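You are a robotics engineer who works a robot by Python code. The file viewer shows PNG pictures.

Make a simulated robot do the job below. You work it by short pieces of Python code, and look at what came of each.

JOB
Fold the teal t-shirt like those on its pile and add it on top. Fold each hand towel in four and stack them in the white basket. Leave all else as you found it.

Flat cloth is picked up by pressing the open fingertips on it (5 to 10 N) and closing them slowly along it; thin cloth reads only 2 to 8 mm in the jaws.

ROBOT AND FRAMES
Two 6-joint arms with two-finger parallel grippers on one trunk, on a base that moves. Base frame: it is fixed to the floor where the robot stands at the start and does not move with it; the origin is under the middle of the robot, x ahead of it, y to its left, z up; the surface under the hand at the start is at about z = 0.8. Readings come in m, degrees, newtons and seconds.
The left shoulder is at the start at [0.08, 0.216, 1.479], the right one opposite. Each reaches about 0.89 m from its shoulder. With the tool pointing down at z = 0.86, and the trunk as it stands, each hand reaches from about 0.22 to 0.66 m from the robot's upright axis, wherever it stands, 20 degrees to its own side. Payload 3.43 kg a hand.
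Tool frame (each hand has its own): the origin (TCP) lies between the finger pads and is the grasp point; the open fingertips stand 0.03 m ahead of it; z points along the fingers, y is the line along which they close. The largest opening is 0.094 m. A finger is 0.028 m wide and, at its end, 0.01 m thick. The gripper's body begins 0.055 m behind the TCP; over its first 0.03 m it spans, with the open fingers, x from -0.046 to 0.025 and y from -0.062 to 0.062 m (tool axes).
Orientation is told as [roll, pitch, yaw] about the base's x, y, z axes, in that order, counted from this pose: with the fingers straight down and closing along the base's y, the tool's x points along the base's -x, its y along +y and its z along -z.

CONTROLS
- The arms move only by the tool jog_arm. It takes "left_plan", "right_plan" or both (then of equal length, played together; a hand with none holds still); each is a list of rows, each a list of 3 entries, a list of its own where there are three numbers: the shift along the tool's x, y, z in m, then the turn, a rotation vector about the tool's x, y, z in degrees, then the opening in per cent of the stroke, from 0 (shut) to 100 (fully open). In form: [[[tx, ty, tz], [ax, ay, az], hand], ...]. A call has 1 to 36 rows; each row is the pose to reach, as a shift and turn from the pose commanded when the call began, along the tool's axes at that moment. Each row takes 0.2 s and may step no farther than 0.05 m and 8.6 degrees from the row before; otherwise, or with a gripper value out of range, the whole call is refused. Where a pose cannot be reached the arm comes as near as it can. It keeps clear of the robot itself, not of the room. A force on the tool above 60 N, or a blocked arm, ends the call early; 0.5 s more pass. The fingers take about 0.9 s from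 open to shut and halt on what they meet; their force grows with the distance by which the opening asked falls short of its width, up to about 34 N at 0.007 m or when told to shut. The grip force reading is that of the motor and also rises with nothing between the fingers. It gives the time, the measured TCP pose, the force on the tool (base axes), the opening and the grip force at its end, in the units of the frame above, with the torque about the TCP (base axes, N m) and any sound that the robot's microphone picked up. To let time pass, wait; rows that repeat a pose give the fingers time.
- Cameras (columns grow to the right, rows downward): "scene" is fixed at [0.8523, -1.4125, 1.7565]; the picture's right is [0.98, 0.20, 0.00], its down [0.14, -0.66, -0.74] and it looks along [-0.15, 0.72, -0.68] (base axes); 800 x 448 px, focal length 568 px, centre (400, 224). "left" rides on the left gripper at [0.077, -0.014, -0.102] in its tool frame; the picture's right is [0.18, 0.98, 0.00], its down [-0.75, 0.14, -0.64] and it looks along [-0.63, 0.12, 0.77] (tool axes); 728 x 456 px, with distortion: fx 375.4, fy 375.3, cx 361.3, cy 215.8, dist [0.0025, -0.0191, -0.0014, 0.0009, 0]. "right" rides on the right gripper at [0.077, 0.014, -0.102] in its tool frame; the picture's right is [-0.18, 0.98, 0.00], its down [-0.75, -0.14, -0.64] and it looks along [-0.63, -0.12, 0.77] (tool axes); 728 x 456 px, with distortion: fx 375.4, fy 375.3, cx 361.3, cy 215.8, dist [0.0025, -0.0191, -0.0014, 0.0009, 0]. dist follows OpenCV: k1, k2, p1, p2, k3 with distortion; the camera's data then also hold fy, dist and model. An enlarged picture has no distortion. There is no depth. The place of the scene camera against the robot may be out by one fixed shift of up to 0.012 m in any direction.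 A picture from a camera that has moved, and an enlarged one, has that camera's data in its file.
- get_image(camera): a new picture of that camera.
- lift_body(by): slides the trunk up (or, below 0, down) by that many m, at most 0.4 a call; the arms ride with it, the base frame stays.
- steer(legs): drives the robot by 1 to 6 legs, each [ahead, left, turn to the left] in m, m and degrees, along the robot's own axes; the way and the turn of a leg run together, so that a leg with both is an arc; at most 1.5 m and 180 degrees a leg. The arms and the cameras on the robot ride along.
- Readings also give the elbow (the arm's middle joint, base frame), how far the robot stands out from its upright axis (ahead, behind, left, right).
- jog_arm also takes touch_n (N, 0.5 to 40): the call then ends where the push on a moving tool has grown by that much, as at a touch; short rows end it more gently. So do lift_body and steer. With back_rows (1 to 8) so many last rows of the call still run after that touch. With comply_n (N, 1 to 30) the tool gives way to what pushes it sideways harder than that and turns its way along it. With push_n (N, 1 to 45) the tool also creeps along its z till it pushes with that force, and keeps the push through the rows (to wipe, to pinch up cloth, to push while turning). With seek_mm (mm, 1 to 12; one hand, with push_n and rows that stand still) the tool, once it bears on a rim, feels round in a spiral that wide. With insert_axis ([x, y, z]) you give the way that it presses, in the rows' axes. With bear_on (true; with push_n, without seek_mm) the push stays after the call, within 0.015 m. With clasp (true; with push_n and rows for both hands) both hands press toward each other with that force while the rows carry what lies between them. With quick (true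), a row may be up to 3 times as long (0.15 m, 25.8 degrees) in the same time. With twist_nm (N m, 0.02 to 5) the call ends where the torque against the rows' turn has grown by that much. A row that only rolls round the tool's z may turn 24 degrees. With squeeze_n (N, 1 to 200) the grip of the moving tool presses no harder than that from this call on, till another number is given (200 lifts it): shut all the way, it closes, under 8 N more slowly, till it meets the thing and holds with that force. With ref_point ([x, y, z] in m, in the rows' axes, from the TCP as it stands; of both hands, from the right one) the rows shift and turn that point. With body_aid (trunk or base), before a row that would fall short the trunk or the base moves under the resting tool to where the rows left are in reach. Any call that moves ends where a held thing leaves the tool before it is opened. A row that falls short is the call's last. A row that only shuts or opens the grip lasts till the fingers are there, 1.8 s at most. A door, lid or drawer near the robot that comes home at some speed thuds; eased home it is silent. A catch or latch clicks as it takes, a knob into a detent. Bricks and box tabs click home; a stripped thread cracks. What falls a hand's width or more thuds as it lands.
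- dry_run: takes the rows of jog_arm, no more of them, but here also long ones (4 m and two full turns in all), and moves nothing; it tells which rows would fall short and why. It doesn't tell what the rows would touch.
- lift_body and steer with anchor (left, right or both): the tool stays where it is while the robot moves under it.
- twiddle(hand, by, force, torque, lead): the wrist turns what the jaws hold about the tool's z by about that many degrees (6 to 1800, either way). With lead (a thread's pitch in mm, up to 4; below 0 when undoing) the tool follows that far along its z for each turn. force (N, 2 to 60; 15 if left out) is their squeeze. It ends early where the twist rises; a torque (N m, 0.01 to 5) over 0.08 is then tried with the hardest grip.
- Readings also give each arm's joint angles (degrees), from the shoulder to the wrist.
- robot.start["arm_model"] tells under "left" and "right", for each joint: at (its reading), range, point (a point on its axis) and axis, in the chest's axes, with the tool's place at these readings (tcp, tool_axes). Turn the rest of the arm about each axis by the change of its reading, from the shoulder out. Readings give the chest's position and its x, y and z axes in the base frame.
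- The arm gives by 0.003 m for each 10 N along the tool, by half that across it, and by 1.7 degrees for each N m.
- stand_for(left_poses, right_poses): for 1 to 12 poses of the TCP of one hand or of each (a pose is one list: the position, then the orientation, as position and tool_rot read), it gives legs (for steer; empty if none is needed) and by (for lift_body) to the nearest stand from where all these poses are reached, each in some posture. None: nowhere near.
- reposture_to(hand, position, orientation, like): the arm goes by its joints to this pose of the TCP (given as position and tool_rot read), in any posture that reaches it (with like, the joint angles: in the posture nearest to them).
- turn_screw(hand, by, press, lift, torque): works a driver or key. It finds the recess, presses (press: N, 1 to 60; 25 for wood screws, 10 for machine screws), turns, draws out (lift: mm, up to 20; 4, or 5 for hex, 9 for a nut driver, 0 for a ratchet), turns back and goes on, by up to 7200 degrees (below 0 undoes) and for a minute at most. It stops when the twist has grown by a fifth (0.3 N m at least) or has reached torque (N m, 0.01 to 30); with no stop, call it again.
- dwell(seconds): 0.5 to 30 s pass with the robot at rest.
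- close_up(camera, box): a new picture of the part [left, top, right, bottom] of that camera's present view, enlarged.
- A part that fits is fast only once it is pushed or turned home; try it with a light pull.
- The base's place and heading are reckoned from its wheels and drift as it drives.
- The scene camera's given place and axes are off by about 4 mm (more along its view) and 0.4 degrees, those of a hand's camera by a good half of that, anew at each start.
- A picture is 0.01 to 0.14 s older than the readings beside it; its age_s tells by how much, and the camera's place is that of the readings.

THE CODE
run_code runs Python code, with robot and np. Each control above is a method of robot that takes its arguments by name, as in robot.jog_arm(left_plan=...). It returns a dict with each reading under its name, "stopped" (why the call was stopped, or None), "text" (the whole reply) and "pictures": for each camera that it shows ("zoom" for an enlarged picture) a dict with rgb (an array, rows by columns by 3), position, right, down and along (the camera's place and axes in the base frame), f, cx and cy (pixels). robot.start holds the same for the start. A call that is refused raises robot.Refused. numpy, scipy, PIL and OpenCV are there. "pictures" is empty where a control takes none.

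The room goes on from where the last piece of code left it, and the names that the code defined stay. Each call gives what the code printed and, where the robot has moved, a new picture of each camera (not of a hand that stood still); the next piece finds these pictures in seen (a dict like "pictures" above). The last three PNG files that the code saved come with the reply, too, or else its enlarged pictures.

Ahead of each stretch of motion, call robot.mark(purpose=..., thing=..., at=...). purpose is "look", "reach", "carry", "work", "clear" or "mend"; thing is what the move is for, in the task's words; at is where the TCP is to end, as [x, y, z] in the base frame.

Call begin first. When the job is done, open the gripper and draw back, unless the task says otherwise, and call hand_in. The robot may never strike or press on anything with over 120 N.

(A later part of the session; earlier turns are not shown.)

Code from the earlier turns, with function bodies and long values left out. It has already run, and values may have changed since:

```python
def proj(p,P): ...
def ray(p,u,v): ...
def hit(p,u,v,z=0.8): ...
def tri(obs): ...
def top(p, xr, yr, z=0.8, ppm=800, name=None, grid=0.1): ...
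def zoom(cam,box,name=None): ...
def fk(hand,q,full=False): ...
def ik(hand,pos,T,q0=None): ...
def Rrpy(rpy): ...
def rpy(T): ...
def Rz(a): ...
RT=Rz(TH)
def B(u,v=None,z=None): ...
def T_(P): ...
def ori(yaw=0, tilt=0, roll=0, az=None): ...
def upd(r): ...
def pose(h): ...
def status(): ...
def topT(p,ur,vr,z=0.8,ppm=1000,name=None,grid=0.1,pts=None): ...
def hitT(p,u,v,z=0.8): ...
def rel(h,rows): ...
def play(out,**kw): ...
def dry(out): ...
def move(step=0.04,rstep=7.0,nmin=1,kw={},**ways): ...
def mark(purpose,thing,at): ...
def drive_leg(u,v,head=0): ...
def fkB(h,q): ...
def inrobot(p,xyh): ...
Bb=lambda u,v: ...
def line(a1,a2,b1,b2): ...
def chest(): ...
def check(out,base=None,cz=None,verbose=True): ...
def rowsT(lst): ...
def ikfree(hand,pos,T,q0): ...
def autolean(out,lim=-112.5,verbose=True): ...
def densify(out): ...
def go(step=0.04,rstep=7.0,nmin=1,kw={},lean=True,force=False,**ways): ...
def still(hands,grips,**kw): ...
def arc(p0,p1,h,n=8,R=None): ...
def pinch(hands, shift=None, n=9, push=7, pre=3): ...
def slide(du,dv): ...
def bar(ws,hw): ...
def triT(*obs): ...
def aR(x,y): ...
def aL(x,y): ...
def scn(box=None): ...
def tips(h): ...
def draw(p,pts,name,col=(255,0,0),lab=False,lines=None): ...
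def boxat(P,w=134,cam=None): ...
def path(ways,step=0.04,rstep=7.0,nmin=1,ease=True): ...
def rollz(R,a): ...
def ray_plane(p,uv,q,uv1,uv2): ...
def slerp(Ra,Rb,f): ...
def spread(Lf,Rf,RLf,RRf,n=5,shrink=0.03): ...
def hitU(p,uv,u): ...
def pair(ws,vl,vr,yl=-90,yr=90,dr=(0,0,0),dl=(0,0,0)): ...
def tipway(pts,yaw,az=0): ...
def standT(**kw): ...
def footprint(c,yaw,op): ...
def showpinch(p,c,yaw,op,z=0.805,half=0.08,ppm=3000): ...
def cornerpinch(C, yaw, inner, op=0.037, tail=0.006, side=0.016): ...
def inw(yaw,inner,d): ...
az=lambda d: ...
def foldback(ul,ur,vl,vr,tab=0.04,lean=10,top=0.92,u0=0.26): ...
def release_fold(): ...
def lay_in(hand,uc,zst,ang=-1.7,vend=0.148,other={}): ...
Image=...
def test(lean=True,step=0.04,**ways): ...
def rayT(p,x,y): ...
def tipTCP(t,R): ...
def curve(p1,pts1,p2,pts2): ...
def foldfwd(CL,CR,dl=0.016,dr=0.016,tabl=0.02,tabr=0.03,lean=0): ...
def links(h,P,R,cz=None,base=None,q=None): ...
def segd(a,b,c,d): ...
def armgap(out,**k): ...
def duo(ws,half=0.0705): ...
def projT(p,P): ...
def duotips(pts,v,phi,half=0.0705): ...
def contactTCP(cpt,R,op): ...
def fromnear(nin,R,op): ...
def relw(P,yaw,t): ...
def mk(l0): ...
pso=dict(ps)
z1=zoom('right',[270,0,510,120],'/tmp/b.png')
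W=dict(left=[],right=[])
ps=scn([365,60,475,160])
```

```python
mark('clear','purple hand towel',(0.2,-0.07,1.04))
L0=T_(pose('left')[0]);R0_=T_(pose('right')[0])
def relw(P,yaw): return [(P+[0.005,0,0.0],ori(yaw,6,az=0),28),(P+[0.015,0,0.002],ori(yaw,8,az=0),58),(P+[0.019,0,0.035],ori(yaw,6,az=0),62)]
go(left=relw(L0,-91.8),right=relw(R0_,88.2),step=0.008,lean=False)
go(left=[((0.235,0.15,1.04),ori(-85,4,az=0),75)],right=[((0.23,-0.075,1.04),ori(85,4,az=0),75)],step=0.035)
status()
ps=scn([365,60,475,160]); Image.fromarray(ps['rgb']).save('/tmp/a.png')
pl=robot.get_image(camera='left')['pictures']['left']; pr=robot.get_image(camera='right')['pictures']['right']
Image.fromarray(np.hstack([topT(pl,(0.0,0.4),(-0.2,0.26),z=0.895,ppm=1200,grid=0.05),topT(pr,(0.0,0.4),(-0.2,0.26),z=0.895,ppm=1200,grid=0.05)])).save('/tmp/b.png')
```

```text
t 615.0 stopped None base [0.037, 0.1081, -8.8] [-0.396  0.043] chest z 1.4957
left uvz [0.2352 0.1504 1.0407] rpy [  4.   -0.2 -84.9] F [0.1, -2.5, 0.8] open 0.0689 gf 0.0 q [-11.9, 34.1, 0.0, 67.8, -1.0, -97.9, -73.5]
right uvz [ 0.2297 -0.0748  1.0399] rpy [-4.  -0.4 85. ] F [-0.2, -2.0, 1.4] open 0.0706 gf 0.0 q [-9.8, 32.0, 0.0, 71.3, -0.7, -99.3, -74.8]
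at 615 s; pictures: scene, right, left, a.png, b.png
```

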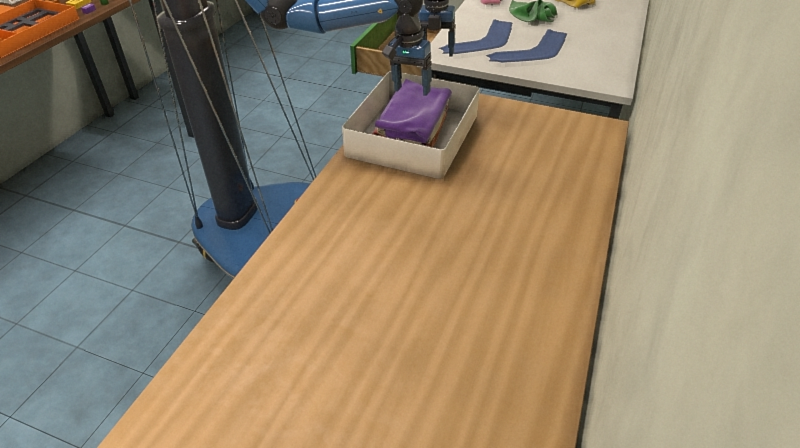

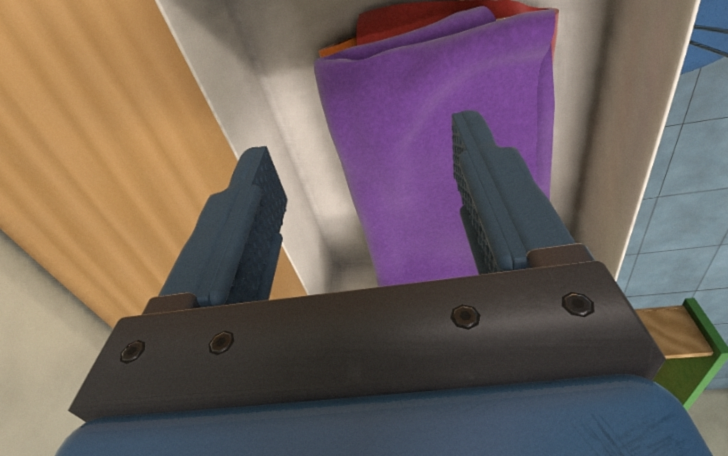

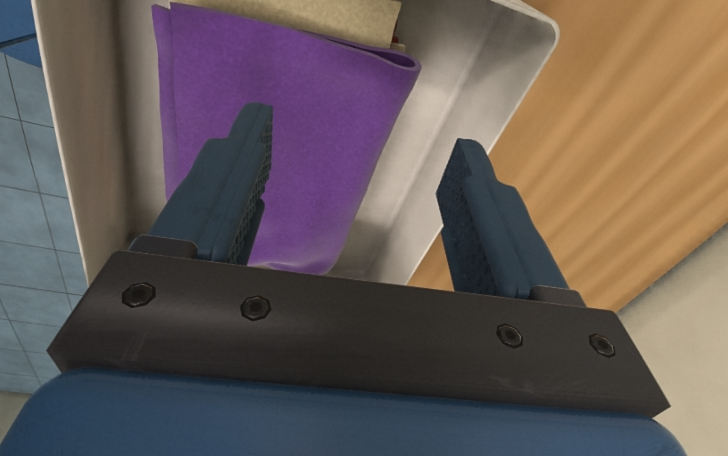

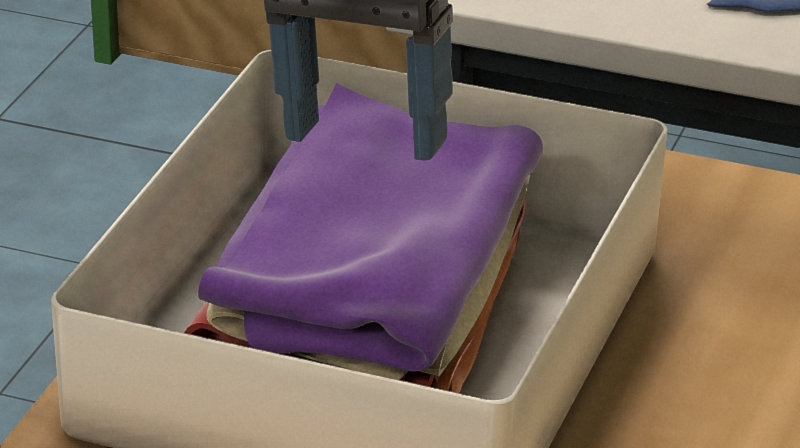

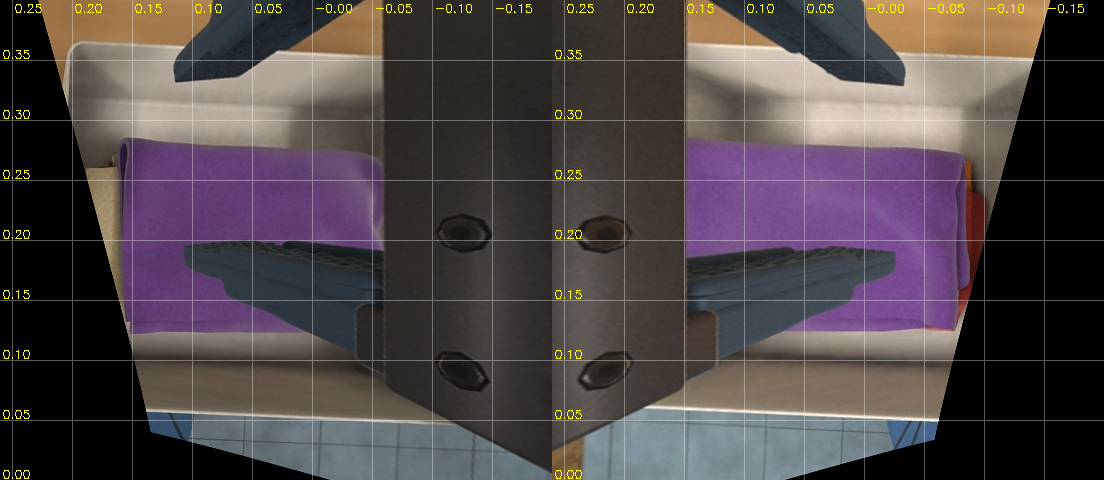

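```python
mark('clear','white basket',(0.03,-0.16,1.1))
go(left=[((0.04,0.245,1.1),ori(-45,24,az=-10),100)],right=[((0.04,-0.16,1.1),ori(45,24,az=10),100)],step=0.04,rstep=8)
status()
ps=scn([335,60,490,185]); Image.fromarray(ps['rgb']).save('/tmp/a.png')
ps2=scn([430,0,650,110]); Image.fromarray(ps2['rgb']).save('/tmp/b.png')
print('basket rim corners (scene frame)',[hitT(ps,x,y,0.897).round(3).tolist() for x,y in [(400,224)]])
topT(ps,(-0.02,0.4),(-0.2,0.28),z=0.897,ppm=1500,name='/tmp/c.png',grid=0.05)
```

```text
t 617.6 stopped None base [0.037, 0.1081, -8.8] [-0.396  0.043] chest z 1.4957
left uvz [0.0395 0.245  1.0993] rpy [ 14.  -19.4 -47.7] F [-0.3, -0.5, 1.3] open 0.0919 gf 0.0 q [-0.3, -5.9, 0.0, 131.7, 4.5, -102.3, -43.5]
right uvz [ 0.039  -0.1597  1.1009] rpy [-14.3 -19.4  47.5] F [-1.0, -0.4, 1.5] open 0.0926 gf 0.1 q [1.1, -6.5, 0.0, 132.5, 4.4, -102.5, -43.9]
basket rim corners (scene frame) [[0.206, -0.041, 0.897]]
at 618 s; pictures: scene, right, left, a.png, b.png, c.png
```

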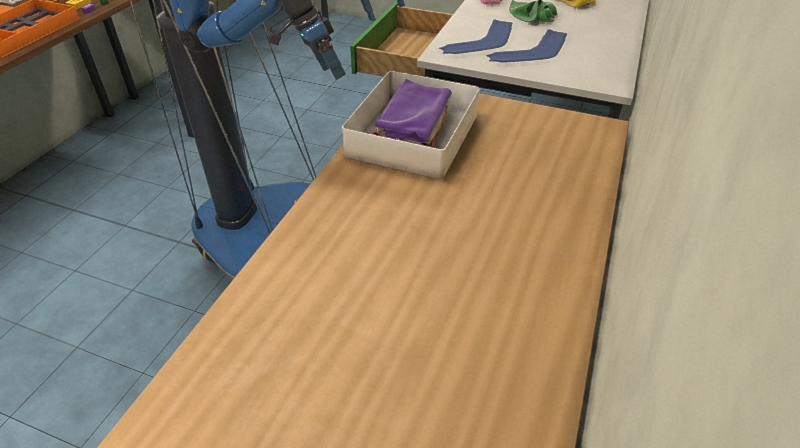

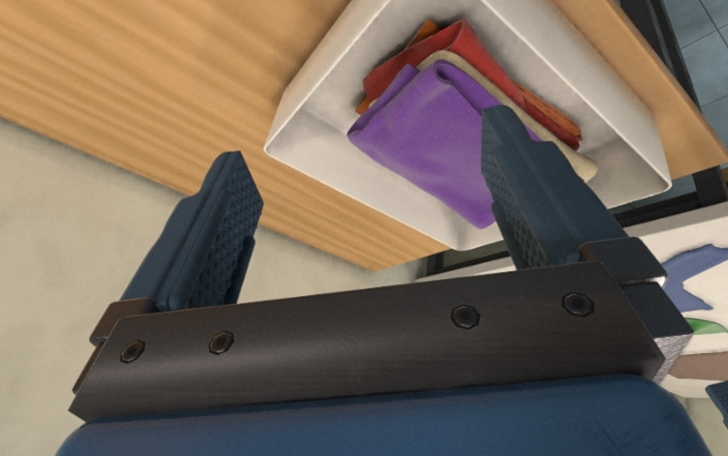

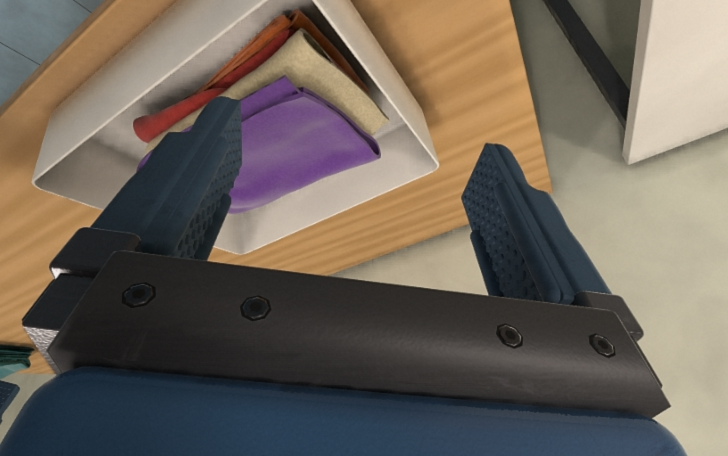

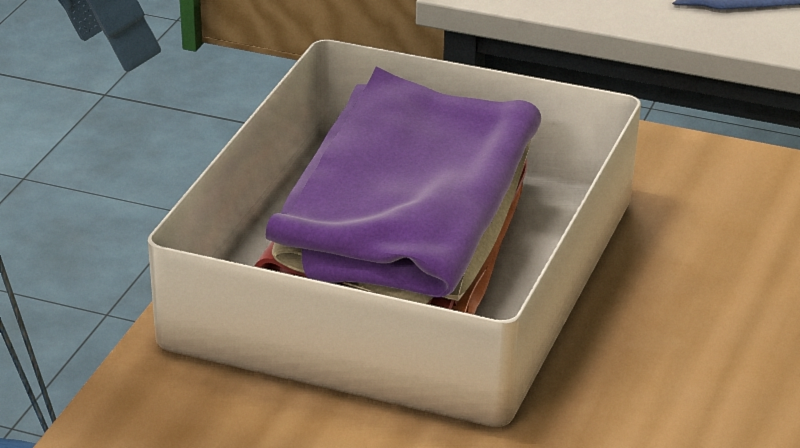

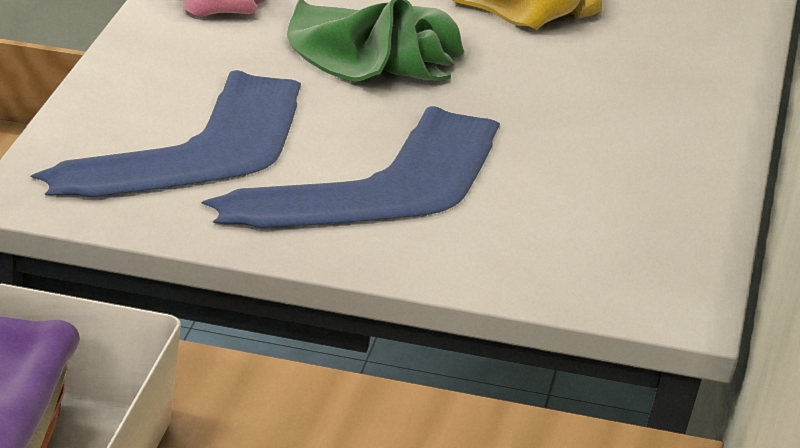

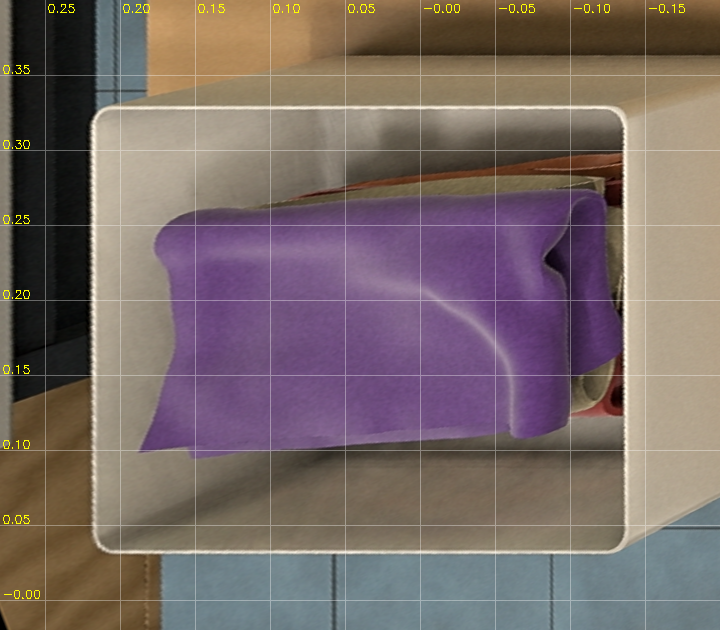

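```python
s0=robot.start['pictures']['scene']['rgb']; s1=robot.get_image(camera='scene')['pictures']['scene']['rgb']
Image.fromarray(np.vstack([s0,s1])).save('/tmp/a.png')
z=zoom('left',[0,320,90,400],'/tmp/b.png')
```

```text
at 618 s; pictures: a.png, b.png
```

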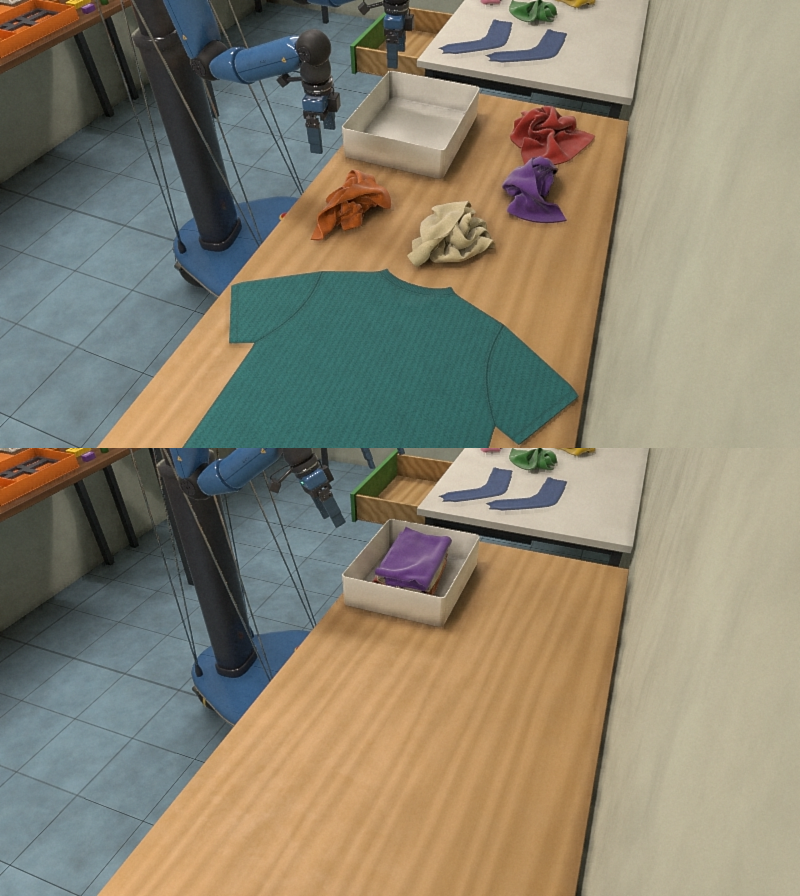

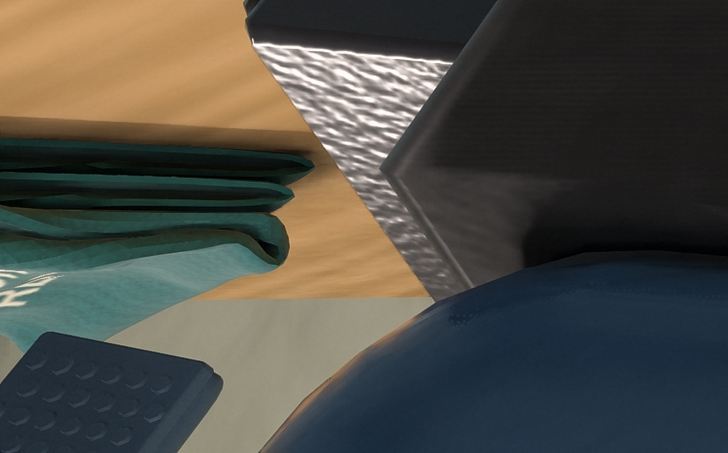

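Request:
hand_in()

```text
Handed in.
```

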